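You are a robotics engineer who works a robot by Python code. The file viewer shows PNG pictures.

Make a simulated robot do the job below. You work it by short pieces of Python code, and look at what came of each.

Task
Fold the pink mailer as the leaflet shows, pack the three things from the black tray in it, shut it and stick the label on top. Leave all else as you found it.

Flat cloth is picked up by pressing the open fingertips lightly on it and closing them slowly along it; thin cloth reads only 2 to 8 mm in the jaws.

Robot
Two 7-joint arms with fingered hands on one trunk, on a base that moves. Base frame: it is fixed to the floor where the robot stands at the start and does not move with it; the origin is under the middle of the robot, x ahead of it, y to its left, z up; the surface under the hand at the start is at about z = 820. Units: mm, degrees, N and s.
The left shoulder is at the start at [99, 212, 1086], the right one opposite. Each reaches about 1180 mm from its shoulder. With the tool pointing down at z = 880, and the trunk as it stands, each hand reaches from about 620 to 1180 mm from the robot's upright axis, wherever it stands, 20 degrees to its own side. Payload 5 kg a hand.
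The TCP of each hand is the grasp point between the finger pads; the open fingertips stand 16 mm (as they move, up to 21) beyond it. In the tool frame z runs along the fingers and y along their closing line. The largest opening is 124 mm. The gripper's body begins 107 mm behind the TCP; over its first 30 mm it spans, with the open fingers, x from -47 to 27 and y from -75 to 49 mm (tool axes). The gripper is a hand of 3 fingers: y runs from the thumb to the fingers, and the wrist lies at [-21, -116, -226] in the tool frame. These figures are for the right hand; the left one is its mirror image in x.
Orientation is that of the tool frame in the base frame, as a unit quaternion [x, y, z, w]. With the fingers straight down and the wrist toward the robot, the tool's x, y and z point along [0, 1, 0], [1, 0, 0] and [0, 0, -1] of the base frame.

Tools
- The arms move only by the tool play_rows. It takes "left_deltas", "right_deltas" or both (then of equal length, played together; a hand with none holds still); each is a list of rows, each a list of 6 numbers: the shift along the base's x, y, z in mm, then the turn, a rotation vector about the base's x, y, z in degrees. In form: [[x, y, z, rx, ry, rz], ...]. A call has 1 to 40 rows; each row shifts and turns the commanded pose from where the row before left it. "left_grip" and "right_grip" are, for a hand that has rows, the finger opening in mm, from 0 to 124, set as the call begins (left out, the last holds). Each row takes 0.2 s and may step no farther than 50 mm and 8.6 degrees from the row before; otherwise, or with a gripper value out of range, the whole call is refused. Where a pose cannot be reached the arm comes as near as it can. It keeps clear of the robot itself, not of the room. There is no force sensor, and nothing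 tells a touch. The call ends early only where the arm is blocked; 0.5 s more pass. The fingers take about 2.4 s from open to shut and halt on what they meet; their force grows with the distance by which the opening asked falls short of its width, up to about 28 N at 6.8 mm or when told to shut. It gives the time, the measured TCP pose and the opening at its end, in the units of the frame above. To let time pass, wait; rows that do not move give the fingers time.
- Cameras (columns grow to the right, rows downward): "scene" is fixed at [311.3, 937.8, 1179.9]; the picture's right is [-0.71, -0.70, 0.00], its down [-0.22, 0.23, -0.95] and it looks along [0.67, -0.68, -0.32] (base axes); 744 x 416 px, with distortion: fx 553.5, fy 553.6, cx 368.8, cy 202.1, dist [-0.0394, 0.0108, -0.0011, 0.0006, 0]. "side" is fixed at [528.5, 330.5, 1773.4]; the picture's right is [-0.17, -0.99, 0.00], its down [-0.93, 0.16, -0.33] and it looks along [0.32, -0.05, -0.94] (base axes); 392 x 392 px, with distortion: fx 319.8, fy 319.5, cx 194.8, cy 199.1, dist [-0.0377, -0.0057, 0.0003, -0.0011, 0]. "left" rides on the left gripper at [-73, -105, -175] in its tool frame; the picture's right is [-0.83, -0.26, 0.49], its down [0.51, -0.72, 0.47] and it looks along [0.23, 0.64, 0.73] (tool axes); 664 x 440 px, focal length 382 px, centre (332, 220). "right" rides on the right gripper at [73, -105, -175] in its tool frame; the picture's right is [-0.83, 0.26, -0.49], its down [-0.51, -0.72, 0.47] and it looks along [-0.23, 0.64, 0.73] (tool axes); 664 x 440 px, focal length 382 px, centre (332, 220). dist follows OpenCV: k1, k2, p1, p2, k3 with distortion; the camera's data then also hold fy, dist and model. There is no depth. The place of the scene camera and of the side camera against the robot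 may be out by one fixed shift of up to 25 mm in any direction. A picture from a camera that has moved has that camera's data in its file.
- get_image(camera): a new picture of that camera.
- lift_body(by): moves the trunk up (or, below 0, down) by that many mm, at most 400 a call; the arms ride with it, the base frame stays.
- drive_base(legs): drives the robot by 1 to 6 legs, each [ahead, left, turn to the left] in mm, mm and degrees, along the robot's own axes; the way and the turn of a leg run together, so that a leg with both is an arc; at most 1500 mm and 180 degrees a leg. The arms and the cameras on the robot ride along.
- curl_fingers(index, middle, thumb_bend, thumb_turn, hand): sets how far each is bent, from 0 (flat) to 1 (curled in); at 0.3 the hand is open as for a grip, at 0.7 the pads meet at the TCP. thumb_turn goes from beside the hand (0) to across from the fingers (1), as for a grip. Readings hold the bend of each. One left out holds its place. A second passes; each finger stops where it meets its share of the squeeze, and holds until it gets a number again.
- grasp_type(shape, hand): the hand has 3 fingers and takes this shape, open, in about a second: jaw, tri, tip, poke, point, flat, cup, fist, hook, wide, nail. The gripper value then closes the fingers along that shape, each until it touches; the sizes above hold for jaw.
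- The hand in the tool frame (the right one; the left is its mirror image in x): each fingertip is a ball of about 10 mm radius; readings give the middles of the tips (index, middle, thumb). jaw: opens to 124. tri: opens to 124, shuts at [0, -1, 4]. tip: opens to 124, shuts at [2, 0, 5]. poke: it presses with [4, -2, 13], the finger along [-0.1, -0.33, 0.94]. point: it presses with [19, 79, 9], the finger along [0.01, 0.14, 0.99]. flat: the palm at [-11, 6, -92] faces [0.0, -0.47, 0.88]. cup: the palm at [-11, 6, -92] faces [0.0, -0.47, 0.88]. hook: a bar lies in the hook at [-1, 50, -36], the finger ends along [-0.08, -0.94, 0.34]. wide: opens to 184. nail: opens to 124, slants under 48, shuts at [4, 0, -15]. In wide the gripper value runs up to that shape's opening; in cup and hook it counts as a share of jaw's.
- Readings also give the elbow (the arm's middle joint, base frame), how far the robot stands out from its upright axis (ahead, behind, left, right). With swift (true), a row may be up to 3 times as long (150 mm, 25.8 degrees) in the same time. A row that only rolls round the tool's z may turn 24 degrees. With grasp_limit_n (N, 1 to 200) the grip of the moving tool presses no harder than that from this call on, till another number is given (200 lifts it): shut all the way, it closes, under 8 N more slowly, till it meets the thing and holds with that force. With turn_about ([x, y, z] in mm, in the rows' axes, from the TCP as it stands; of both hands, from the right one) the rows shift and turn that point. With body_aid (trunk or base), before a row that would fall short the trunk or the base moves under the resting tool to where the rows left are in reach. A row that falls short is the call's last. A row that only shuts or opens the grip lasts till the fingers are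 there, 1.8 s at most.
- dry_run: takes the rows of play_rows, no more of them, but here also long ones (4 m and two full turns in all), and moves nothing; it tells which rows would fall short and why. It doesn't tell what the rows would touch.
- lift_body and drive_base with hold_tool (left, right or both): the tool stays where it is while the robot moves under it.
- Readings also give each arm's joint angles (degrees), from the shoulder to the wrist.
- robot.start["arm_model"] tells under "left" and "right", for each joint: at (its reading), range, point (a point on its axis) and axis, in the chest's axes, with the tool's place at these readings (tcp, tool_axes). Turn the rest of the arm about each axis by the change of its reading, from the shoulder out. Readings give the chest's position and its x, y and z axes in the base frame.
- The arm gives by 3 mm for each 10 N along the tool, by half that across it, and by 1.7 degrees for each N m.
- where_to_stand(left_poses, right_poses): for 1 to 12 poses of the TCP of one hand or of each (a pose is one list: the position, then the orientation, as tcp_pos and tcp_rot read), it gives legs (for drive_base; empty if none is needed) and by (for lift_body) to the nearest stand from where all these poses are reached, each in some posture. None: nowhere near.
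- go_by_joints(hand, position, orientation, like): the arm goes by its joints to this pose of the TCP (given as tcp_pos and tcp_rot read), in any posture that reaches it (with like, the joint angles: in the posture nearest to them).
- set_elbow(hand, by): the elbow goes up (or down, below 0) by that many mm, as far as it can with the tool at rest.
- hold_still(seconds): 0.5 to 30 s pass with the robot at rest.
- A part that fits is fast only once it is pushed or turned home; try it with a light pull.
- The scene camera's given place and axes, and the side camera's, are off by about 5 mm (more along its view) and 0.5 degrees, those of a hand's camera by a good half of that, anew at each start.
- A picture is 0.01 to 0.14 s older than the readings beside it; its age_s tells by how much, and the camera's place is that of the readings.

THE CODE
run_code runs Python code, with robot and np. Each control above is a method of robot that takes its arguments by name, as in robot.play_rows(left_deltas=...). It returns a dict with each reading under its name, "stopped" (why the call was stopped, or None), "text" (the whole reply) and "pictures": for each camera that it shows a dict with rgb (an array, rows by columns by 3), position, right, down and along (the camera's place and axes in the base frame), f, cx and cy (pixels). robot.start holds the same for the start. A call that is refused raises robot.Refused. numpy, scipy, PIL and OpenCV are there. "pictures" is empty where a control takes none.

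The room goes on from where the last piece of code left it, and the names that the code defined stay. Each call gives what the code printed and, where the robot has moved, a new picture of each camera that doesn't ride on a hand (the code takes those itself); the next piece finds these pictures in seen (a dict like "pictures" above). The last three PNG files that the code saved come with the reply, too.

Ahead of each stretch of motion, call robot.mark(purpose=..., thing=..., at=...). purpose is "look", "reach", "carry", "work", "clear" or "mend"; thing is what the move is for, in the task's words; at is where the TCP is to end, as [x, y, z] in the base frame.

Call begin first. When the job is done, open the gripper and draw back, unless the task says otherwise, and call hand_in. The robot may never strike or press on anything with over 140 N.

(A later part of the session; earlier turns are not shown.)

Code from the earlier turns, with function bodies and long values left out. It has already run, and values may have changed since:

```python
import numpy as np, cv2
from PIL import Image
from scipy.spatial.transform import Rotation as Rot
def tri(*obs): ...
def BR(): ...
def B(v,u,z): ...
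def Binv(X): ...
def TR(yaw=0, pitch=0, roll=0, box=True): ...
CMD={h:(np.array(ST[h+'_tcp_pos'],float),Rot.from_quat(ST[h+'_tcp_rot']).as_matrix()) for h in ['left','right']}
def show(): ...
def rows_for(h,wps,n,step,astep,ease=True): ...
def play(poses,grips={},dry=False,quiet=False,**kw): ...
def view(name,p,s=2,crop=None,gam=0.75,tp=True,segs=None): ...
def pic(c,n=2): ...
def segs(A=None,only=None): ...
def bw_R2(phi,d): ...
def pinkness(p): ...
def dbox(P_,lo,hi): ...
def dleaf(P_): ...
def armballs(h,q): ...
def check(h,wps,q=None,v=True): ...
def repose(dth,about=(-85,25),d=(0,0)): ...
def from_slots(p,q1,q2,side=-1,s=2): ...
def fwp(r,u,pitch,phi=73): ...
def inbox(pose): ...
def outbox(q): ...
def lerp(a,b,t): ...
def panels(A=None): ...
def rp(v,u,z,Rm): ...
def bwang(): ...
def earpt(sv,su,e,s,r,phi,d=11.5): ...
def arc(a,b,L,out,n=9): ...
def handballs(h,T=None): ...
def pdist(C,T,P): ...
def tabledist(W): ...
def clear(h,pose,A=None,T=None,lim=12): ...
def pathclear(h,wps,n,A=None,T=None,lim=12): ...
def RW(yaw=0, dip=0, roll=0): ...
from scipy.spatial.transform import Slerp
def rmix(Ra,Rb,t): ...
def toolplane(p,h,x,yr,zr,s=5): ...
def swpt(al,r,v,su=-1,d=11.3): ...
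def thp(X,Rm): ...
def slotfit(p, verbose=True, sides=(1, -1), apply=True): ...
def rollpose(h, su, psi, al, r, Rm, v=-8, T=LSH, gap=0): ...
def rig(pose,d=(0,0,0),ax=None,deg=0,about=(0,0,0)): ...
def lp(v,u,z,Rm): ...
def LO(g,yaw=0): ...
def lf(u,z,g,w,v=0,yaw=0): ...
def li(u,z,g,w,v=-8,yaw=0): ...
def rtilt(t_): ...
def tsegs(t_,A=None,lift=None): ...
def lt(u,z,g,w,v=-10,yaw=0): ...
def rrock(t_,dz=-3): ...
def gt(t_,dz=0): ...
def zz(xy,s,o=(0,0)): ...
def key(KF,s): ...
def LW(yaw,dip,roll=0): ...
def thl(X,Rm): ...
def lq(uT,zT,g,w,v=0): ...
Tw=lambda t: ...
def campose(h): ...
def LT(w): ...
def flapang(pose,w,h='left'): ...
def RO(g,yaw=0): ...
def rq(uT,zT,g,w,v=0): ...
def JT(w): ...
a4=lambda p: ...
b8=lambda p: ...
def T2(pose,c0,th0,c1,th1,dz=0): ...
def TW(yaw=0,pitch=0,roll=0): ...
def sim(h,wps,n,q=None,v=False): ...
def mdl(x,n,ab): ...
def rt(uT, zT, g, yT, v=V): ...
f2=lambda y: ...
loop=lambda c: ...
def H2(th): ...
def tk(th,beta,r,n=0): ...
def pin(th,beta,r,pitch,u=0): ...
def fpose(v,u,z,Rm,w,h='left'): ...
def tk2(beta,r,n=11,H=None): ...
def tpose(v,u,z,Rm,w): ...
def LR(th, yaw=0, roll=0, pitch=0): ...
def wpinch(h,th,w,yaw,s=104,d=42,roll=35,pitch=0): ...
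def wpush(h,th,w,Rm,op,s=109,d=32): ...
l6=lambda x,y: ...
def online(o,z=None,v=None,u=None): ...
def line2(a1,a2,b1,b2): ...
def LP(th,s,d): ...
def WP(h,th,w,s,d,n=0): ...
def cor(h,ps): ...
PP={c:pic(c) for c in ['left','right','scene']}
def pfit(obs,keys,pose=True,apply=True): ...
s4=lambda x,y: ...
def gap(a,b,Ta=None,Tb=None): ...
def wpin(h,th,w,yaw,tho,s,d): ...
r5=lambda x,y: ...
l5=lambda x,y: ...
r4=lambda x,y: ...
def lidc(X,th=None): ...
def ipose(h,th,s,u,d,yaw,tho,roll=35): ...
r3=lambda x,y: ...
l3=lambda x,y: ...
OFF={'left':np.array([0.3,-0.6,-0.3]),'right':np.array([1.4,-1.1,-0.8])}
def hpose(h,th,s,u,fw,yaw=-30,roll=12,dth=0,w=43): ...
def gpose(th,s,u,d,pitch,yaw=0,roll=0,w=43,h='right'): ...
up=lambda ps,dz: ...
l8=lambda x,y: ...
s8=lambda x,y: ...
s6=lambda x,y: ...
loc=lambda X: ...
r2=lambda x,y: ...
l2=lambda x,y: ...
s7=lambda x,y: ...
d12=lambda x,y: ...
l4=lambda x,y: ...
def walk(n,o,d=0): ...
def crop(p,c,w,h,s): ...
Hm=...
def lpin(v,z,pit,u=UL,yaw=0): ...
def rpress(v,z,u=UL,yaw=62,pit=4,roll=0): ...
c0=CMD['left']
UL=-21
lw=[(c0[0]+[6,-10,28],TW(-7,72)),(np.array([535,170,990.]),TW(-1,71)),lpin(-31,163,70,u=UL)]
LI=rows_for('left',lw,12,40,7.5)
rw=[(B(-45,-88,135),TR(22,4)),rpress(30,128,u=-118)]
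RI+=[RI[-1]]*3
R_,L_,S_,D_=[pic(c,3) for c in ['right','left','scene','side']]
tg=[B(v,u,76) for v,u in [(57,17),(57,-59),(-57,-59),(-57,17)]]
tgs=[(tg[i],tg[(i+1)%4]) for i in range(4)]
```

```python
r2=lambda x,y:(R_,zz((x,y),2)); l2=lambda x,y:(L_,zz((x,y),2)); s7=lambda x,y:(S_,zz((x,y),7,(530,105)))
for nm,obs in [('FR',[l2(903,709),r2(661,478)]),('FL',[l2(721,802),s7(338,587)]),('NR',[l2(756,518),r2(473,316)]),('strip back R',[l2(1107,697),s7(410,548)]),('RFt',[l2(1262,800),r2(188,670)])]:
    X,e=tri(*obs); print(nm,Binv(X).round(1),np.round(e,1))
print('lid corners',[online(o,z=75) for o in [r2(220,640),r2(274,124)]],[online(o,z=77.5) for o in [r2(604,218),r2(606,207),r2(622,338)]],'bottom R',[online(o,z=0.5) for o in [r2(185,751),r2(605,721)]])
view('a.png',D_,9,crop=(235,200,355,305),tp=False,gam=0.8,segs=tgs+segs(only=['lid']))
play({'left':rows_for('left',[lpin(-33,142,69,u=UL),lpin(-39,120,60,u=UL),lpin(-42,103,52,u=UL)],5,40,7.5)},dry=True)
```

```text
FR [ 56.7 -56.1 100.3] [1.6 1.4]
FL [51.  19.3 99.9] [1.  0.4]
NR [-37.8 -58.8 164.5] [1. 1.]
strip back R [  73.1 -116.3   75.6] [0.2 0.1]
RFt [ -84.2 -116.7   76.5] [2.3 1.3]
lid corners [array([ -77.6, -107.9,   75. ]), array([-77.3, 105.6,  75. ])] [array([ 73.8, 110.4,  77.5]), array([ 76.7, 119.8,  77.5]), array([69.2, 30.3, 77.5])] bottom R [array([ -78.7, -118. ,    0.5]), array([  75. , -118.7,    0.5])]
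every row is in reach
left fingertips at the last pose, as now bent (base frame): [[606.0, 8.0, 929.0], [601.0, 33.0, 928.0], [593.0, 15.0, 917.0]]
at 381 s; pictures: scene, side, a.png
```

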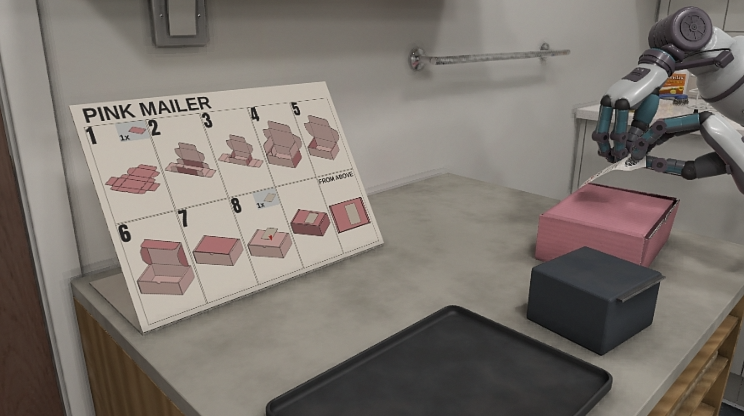

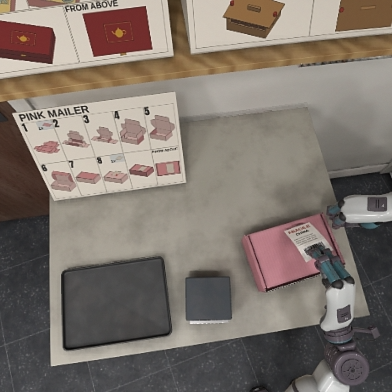

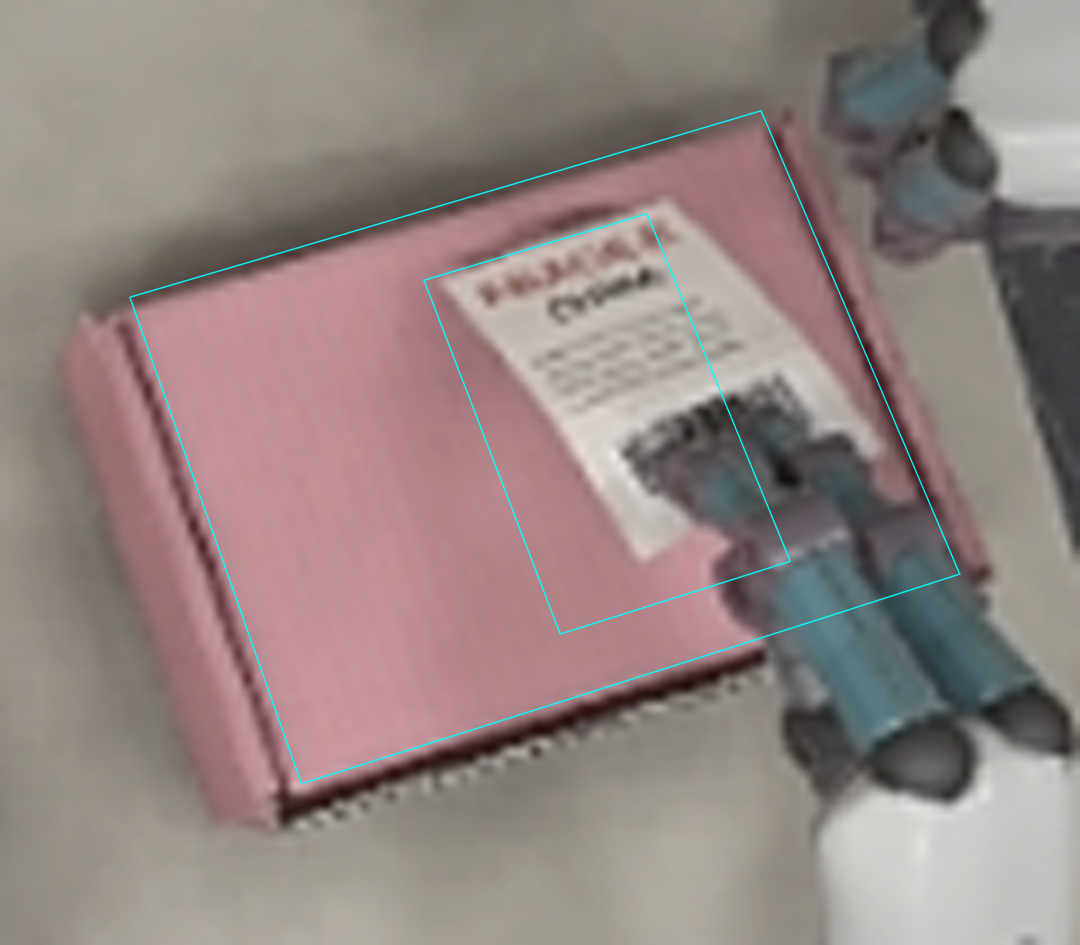

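```python
LJ=[lpin(v,z+1.7,p,u=UL,yaw=y) for v,z,p,y in [(-30.5,152,70,-1.5),(-30.5,139,70,-2.5),(-38,124,65,-2.5),(-43,111,58,-2.5),(-45.5,103,52,-2.5),(-45.5,101.5,51,-2.5)]]
OFF['right']=np.array([2.6,-1.2,-0.2])
RJ=rows_for('right',[rpress(33,124,u=-60),rpress(33,112,u=UL)],6,40,7.5)
print([gap(a,b,JT(0),JT(0)) for a,b in zip(LJ,RJ)])
robot.mark(purpose='carry',thing='label',at=LJ[-1][0].tolist())
play({'left':LJ,'right':RJ})
R_,L_,S_,D_=[pic(c,3) for c in ['right','left','scene','side']]
tg=[B(v,u,76) for v,u in [(55.5,17),(55.5,-59),(-59,-59),(-59,17)]]; tgs=[(tg[i],tg[(i+1)%4]) for i in range(4)]
view('a.png',R_,2,segs=tgs); view('c.png',L_,2,segs=tgs); view('b.png',S_,7,crop=(530,125,710,265),tp=True,gam=0.7,segs=tgs)
```

```text
[('ix8', 'ix4', 52), ('ix8', 'ix6', 43), ('ix8', 'ix7', 43), ('ix8', 'ix8', 42), ('ix8', 'th7', 40), ('ix7', 'th6', 37)]
t 382.2
left box [-48.1 -20.3 105.6] err [ 0.8 -0.3 -1.6] [-0.   0.2  0. ] w 0.0 tips [[-40.0, -29.6, 108.0], [-40.6, -5.7, 106.7], [-51.0, -20.4, 96.8]] elb [26.5, 293.5, 834.0] q [14.0, 12.0, -37.0, 126.0, 120.0, 50.0, -123.0]
right box [ 28.9 -23.3 117.3] err [ 2.1 -2.1  0.6] [-0.2 -0.1 -0.1] w 0.0 tips [[24.1, -15.0, 113.1], [42.4, -28.0, 115.4], [26.2, -29.3, 114.7]] elb [337.5, -359.4, 953.5] q [55.0, 20.0, -33.0, 105.0, 56.0, -83.0, -22.0]
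at 382 s; pictures: scene, side, a.png, c.png, b.png
```

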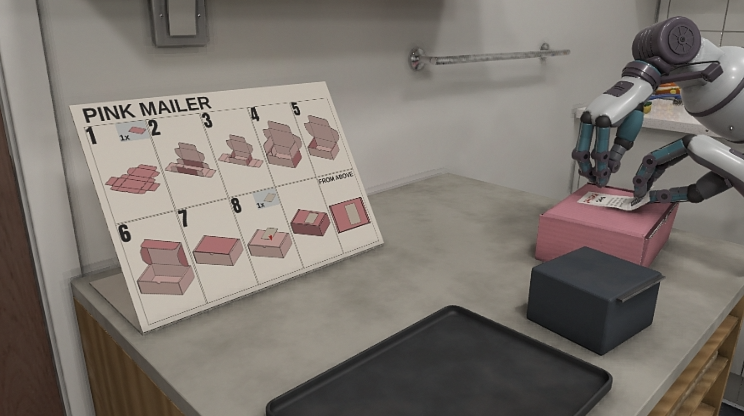

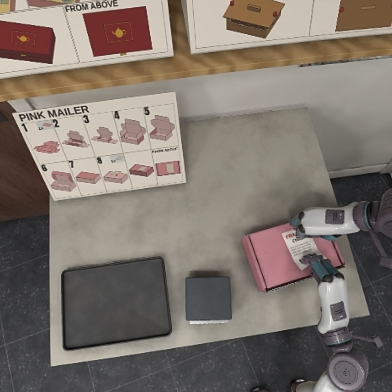

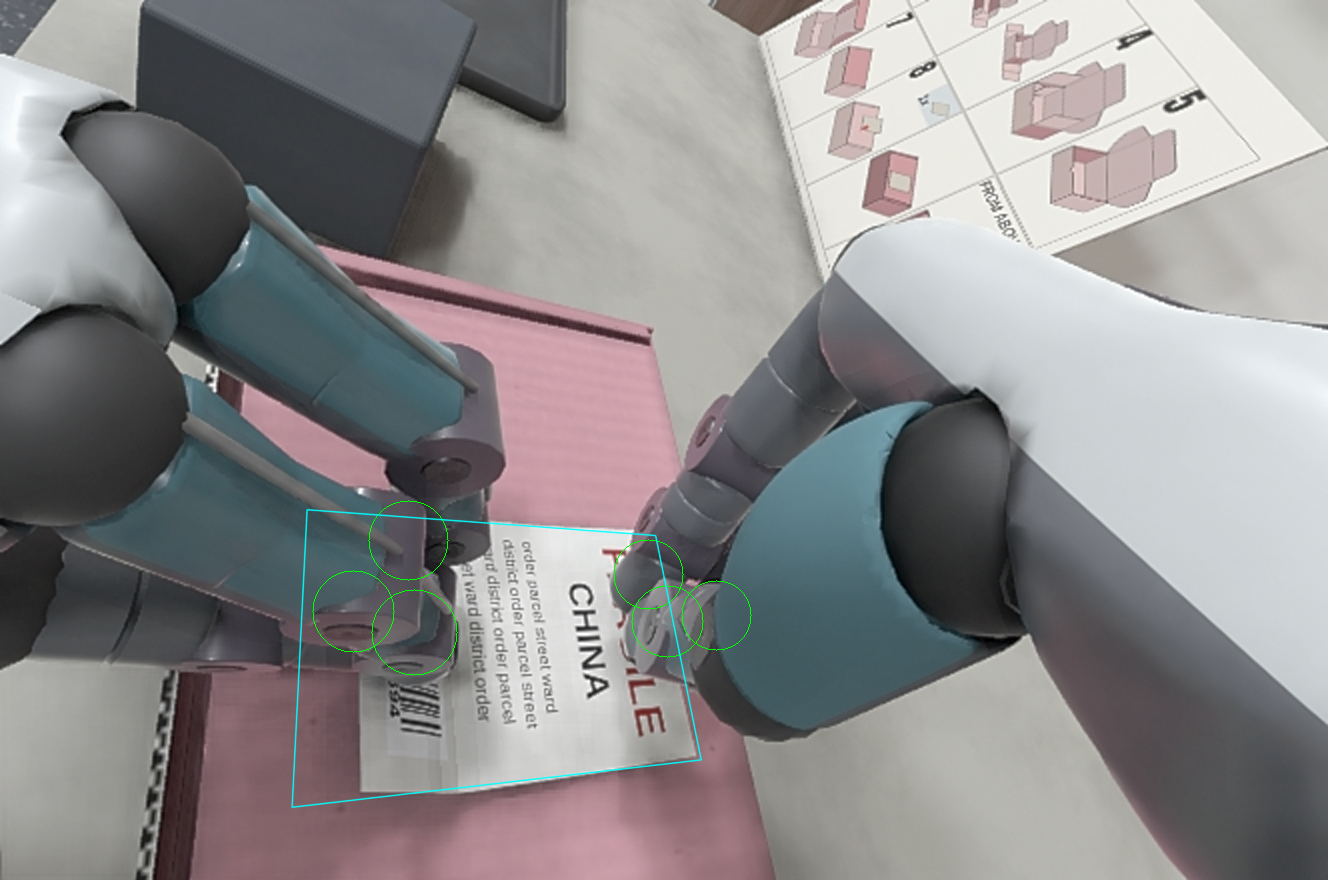

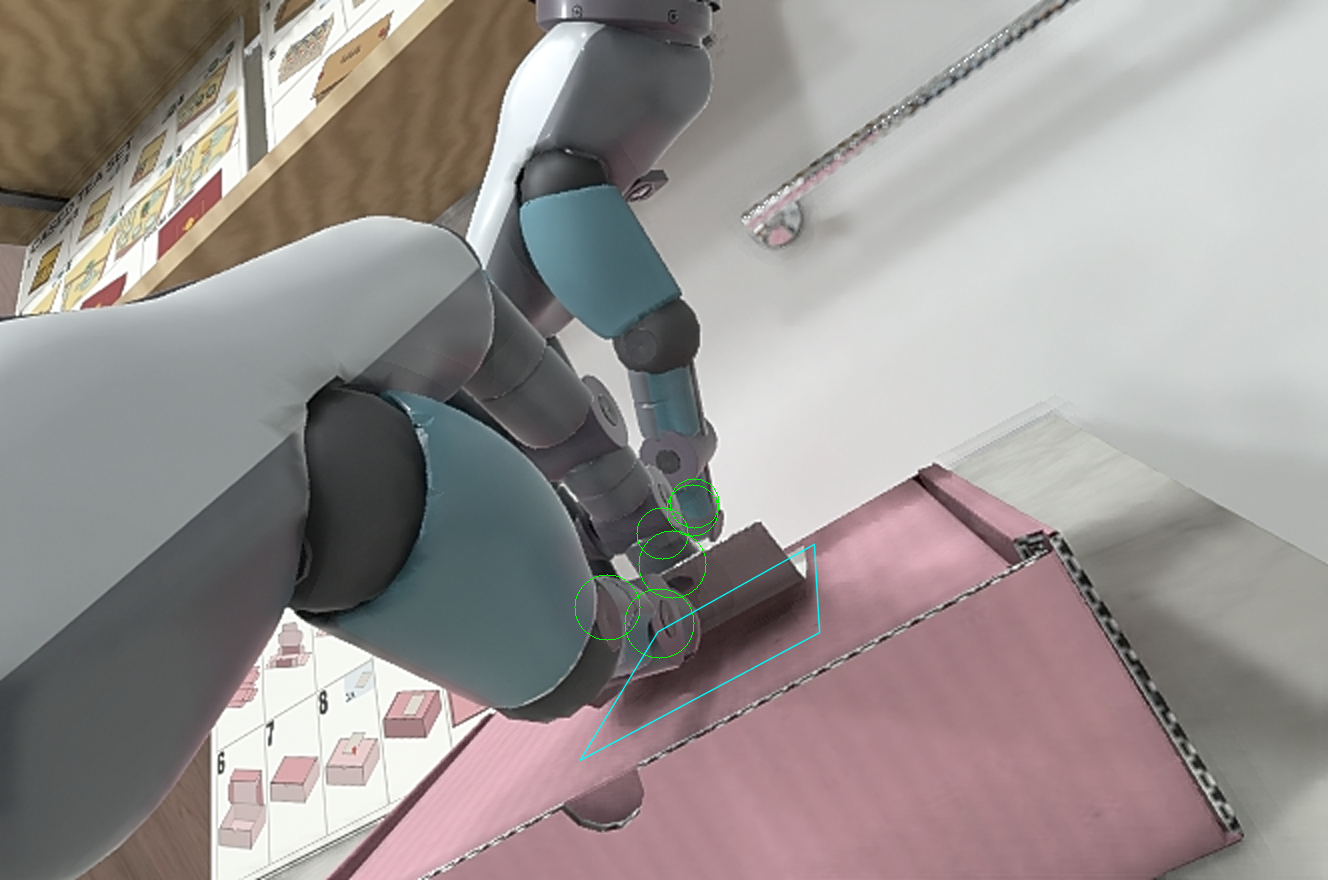

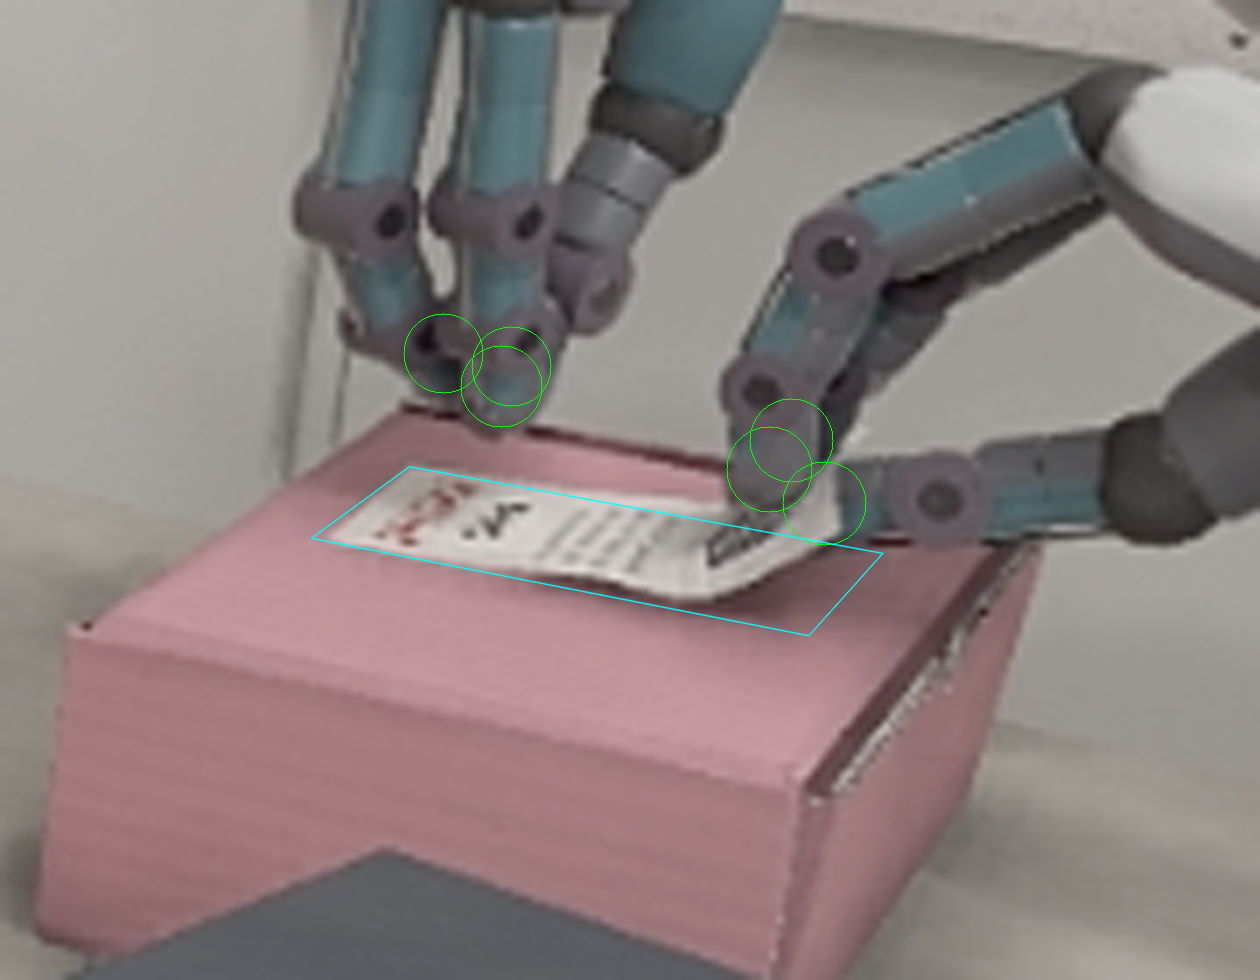

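```python
RK=[rpress(35,z,u=UL) for z in (100,91,86,83.5,83.5)]
robot.mark(purpose='work',thing='label',at=RK[-1][0].tolist())
play({'right':RK})
c0=CMD['left']; ex=BR()[:,0]
lw=[(c0[0]-ex*45+[0,0,4],c0[1]),(c0[0]-ex*85+[0,45,40],TW(-4,50)),(np.array([490,150,1020.]),TW(-15,45))]
LK=[(c0[0]-ex*12+[0,0,1.5],c0[1])]; CMD['left']=LK[0]; LK+=rows_for('left',lw,7,40,7.5); CMD['left']=c0
print([gap(a,RK[-1],JT(12),JT(0))[2] for a in LK],[clear('left',a,None,JT(12),10) for a in LK[:3]])
play({'left':LK},dry=True)
R_,S_=[pic(c,3) for c in ['right','scene']]
view('a.png',R_,2,segs=tgs); view('b.png',S_,7,crop=(530,125,710,265),tp=True,gam=0.7,segs=tgs)
```

```text
t 383.4
left box [-48.3 -21.1 104.1] err [ 0.6 -1.  -3.1] [0.  0.  0.1] w 0.0 tips [[-40.1, -30.4, 106.5], [-40.8, -6.5, 105.3], [-51.2, -21.1, 95.3]] elb [26.5, 293.5, 834.0] q [14.0, 12.0, -37.0, 126.0, 120.0, 50.0, -123.0]
right box [ 31.  -23.4  94. ] err [ 2.2 -2.1  5.8] [-0.1 -0.3 -0.1] w 0.0 tips [[26.2, -15.0, 89.8], [44.5, -28.0, 92.1], [28.3, -29.3, 91.3]] elb [330.2, -360.7, 945.8] q [54.0, 20.0, -34.0, 104.0, 56.0, -81.0, -24.0]
[40, 53, 68, 87, 110, 135, 153, 162] [{'f': ('th7', 7), 'lid': ('th8', 6), 'tuck': ('th7', 8)}, {'f': ('th8', 9)}, {}]
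left hand would fall short: row 5, 6, 7, 8 (row 5: joint 4 at its end (1 is at the shoulder); short by 6.0 mm and 1.0 degrees; the last pose is in reach with the trunk moved by 50.0 mm; with body_aid the robot looks for a place from which the rows are in reach)
left fingertips at the last pose, as now bent (base frame): [[497.0, 138.0, 1021.0], [502.0, 162.0, 1020.0], [486.0, 149.0, 1010.0]]
at 383 s; pictures: scene, side, a.png, b.png
```

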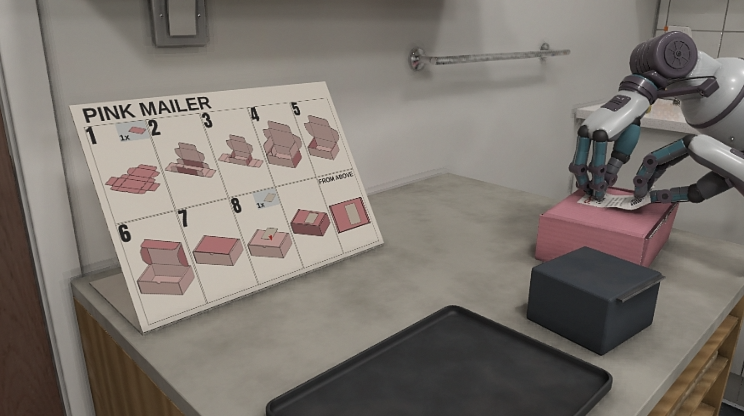

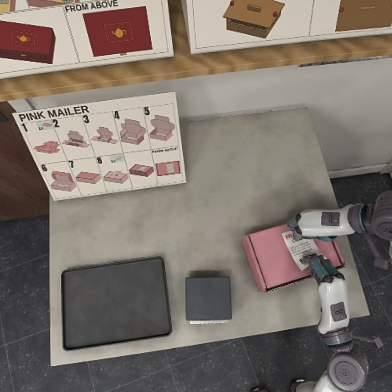

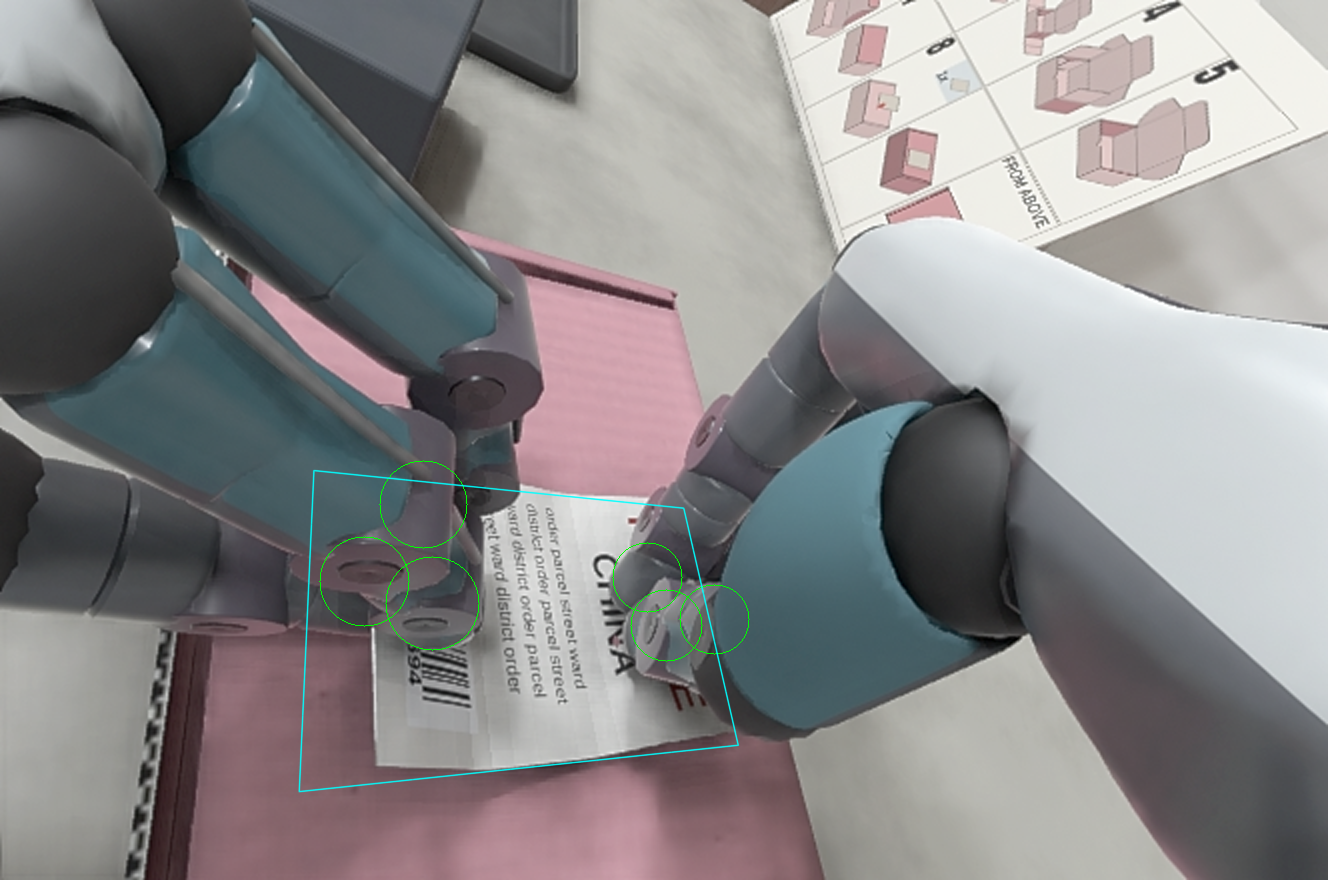

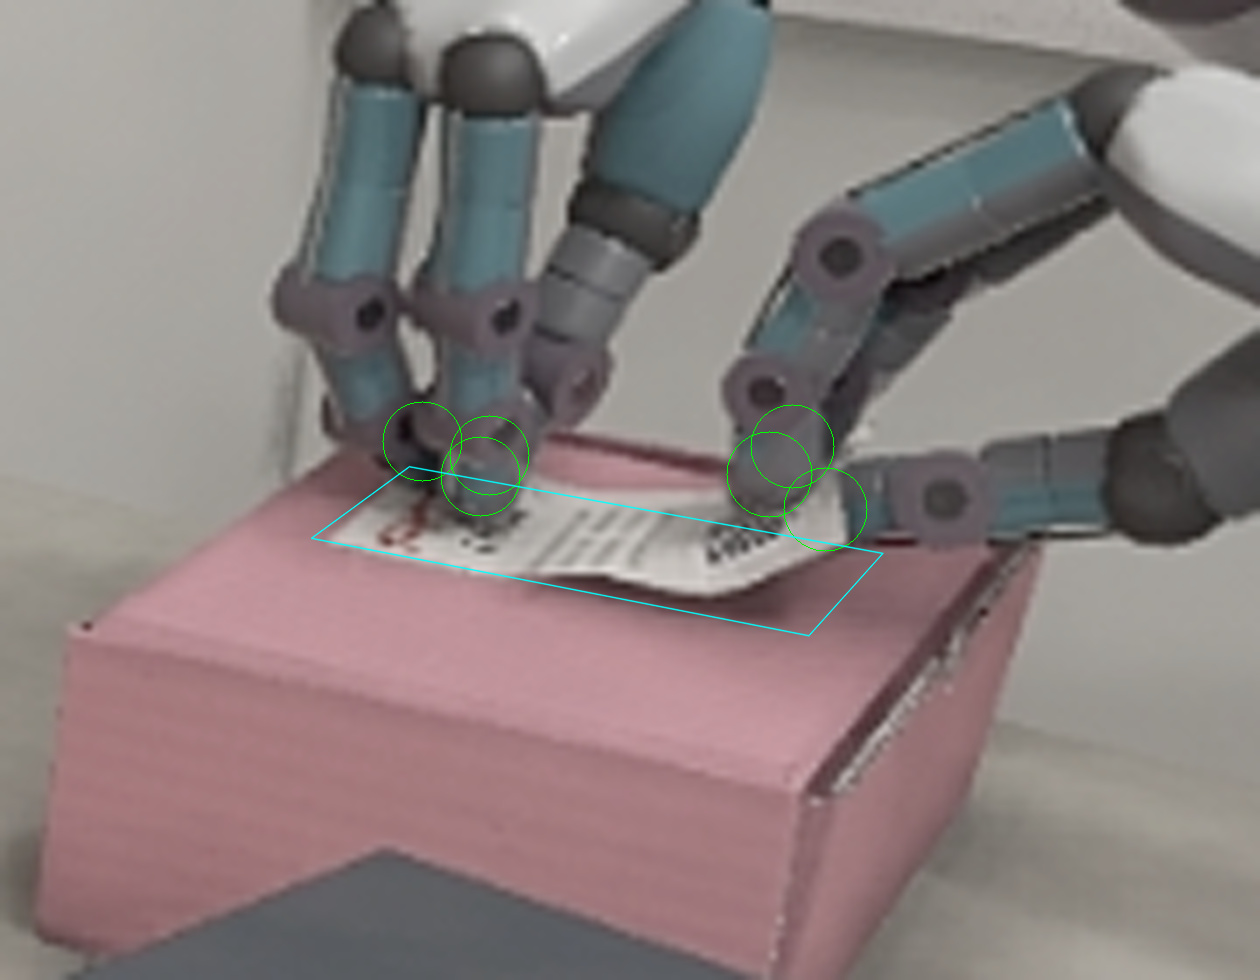

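```python
import inspect
show()
ps=pic('scene',3); view('a.png',ps,7,(530,125,710,265))
pl=pic('left',2); view('b.png',pl,2)
pr=pic('right',2); view('c.png',pr,2)
```

```text
t 383.4
left box [-48.3 -21.1 104.1] err [ 0.6 -1.  -3.1] [0.  0.  0.1] w 0.0 tips [[-40.1, -30.4, 106.5], [-40.8, -6.5, 105.3], [-51.2, -21.1, 95.3]] elb [26.5, 293.5, 834.0] q [14.0, 12.0, -37.0, 126.0, 120.0, 50.0, -123.0]
right box [ 31.  -23.4  94. ] err [ 2.2 -2.1  5.8] [-0.1 -0.3 -0.1] w 0.0 tips [[26.2, -15.0, 89.8], [44.5, -28.0, 92.1], [28.3, -29.3, 91.3]] elb [330.2, -360.7, 945.8] q [54.0, 20.0, -34.0, 104.0, 56.0, -81.0, -24.0]
at 383 s; pictures: a.png, b.png, c.png
```

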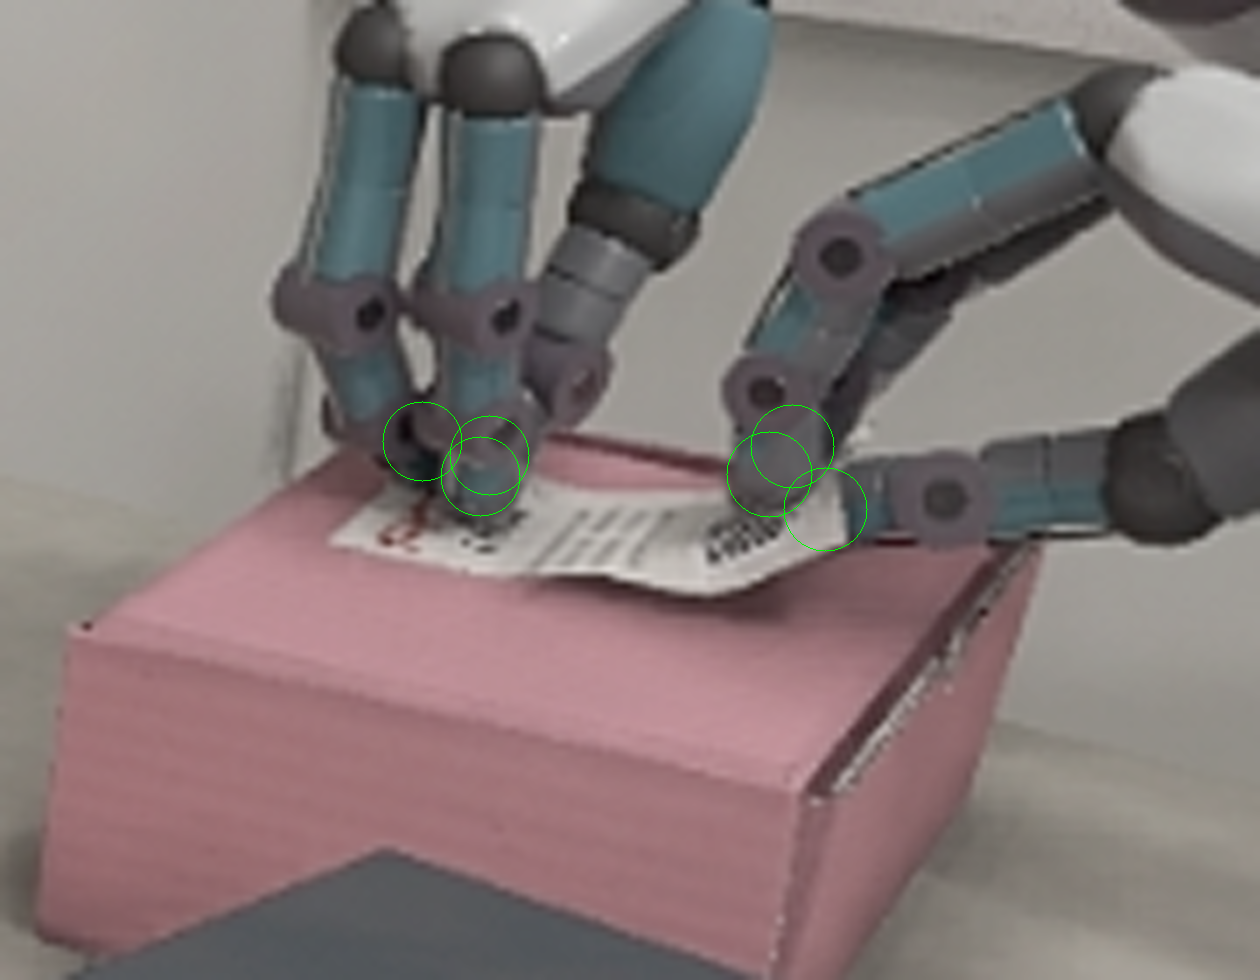

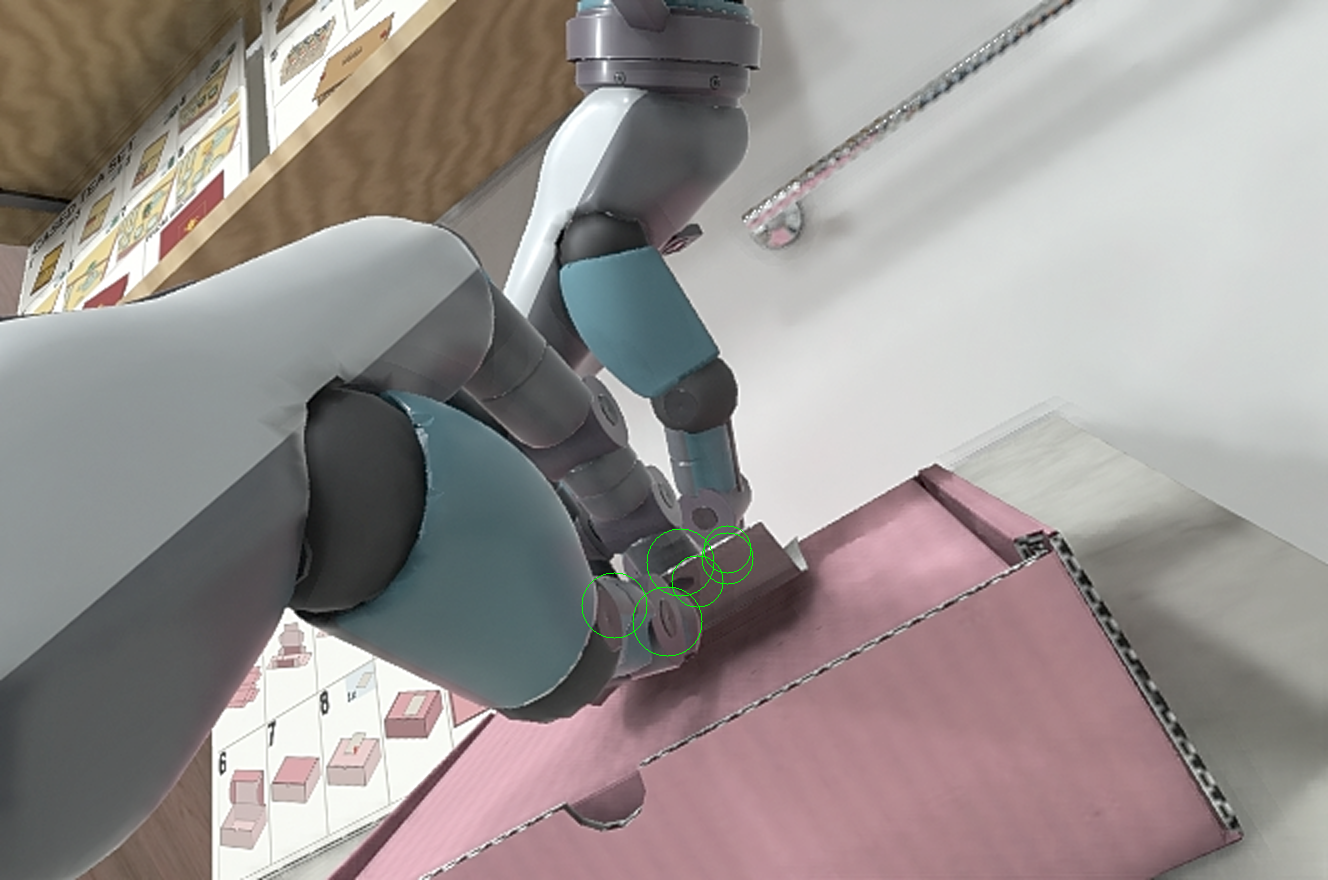

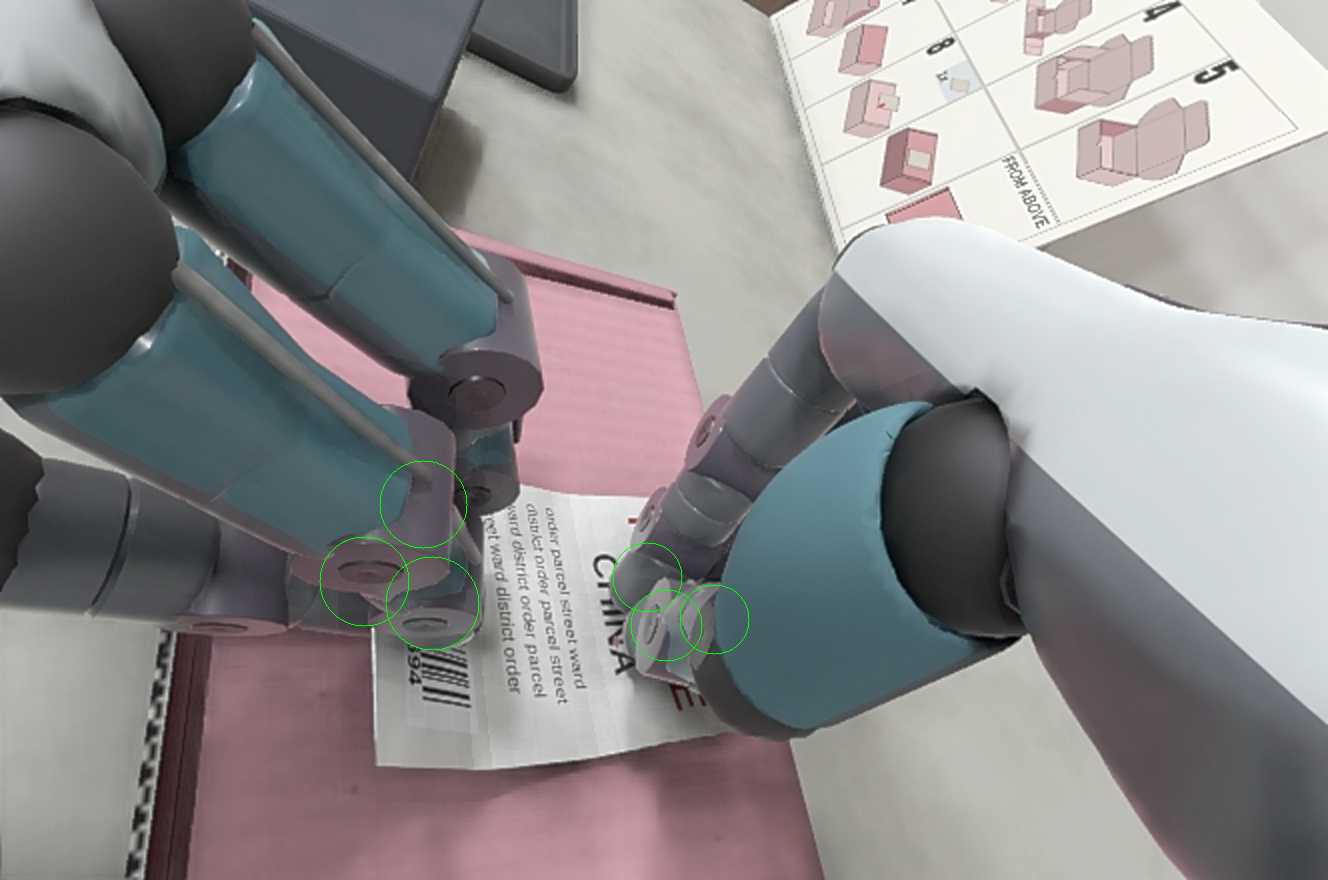

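```python
p0,R0=CMD['left']
d=BR()[:,0]
def mk(end,Re,mid):
    wps=[(p0-d*30+[0,0,3.5],R0),(np.array(mid,float),Slerp([0,1],Rot.from_matrix([R0,Re]))(0.2).as_matrix()),(np.array(end,float),Re)]
    return rows_for('left',wps,7,40,7.5)
for end,Re,mid in [((540,150,1000),Rot.from_rotvec([0,0,0],degrees=True).as_matrix()@R0,(542,32,945)),
                   ((540,170,1010),Rot.from_rotvec([0,0,-10],degrees=True).as_matrix()@R0,(542,32,945)),
                   ((560,170,1010),Rot.from_rotvec([0,-10,0],degrees=True).as_matrix()@R0,(545,32,948))]:
    L=mk(end,Re,mid); print(end); 
    try: play({'left':L},dry=True)
    except Exception as e: print(e)
```

```text
(540, 150, 1000)
every row is in reach
left fingertips at the last pose, as now bent (base frame): [[550.0, 141.0, 1002.0], [547.0, 165.0, 1001.0], [538.0, 148.0, 990.0]]
(540, 170, 1010)
left hand would fall short: row 7 (row 7: joint 4 at its end (1 is at the shoulder); short by 18.0 mm and 1.0 degrees; the last pose is in reach with the trunk moved by 50.0 mm; with body_aid the robot looks for a place from which the rows are in reach)
left fingertips at the last pose, as now bent (base frame): [[549.0, 159.0, 1012.0], [549.0, 184.0, 1011.0], [537.0, 169.0, 1000.0]]
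(560, 170, 1010)
every row is in reach
left fingertips at the last pose, as now bent (base frame): [[570.0, 161.0, 1013.0], [566.0, 185.0, 1012.0], [559.0, 168.0, 999.0]]
at 383 s; pictures: scene, side
```

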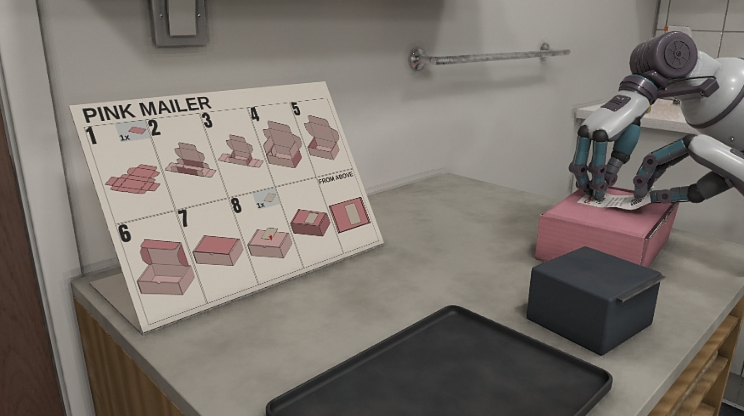

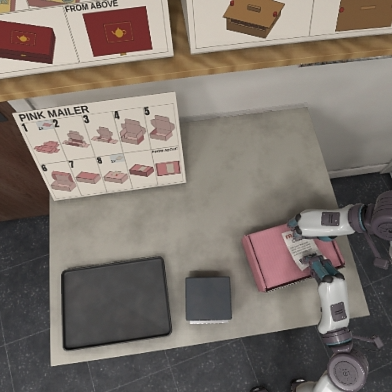

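```python
LK=mk((542,150,1000),R0,(542,32,945))
for p,_ in LK: print(Binv(p).round(1),p.round())
robot.mark(purpose='clear',thing='label',at=[542,150,1000])
play({'left':[CMD['left']]},{'left':12},quiet=True)
pr=pic('right',2); view('c.png',pr,2,tp=False)
play({'left':[(p0-d*12+[0,0,1.5],R0),(p0-d*32+[0,0,3.5],R0)]})
ps=pic('scene',3); view('a.png',ps,7,(530,125,710,265),tp=False)
pr=pic('right',2); view('b.png',pr,2,tp=False)
```

```text
[-68.2 -20.  109.5] [573.  14. 929.]
[-91.4  -5.4 120.7] [548.  26. 941.]
[-94.3  21.7 134.8] [542.  53. 955.]
[-91.   50.9 148.5] [542.  82. 968.]
[-87.6  80.1 162.2] [542. 112. 982.]
[-84.8 105.  173.8] [542. 137. 994.]
[-83.3 118.1 180. ] [ 542.  150. 1000.]
t 385.9
left box [-80.5 -22.2 109. ] err [ 0.4 -2.2 -1.7] [0.  0.  0.1] w 12.5 tips [[-66.3, -32.3, 118.0], [-66.9, -6.8, 117.2], [-88.2, -22.3, 93.2]] elb [-1.0, 294.3, 838.1] q [10.0, 12.0, -39.0, 129.0, 117.0, 51.0, -123.0]
right box [ 30.9 -23.3  94.1] err [ 2.1 -2.   5.9] [-0.1 -0.3 -0.1] w 0.0 tips [[26.1, -14.9, 89.9], [44.4, -27.9, 92.2], [29.1, -28.0, 92.3]] elb [330.2, -360.7, 945.8] q [54.0, 20.0, -34.0, 104.0, 56.0, -81.0, -24.0]
at 386 s; pictures: scene, side, c.png, a.png, b.png
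```

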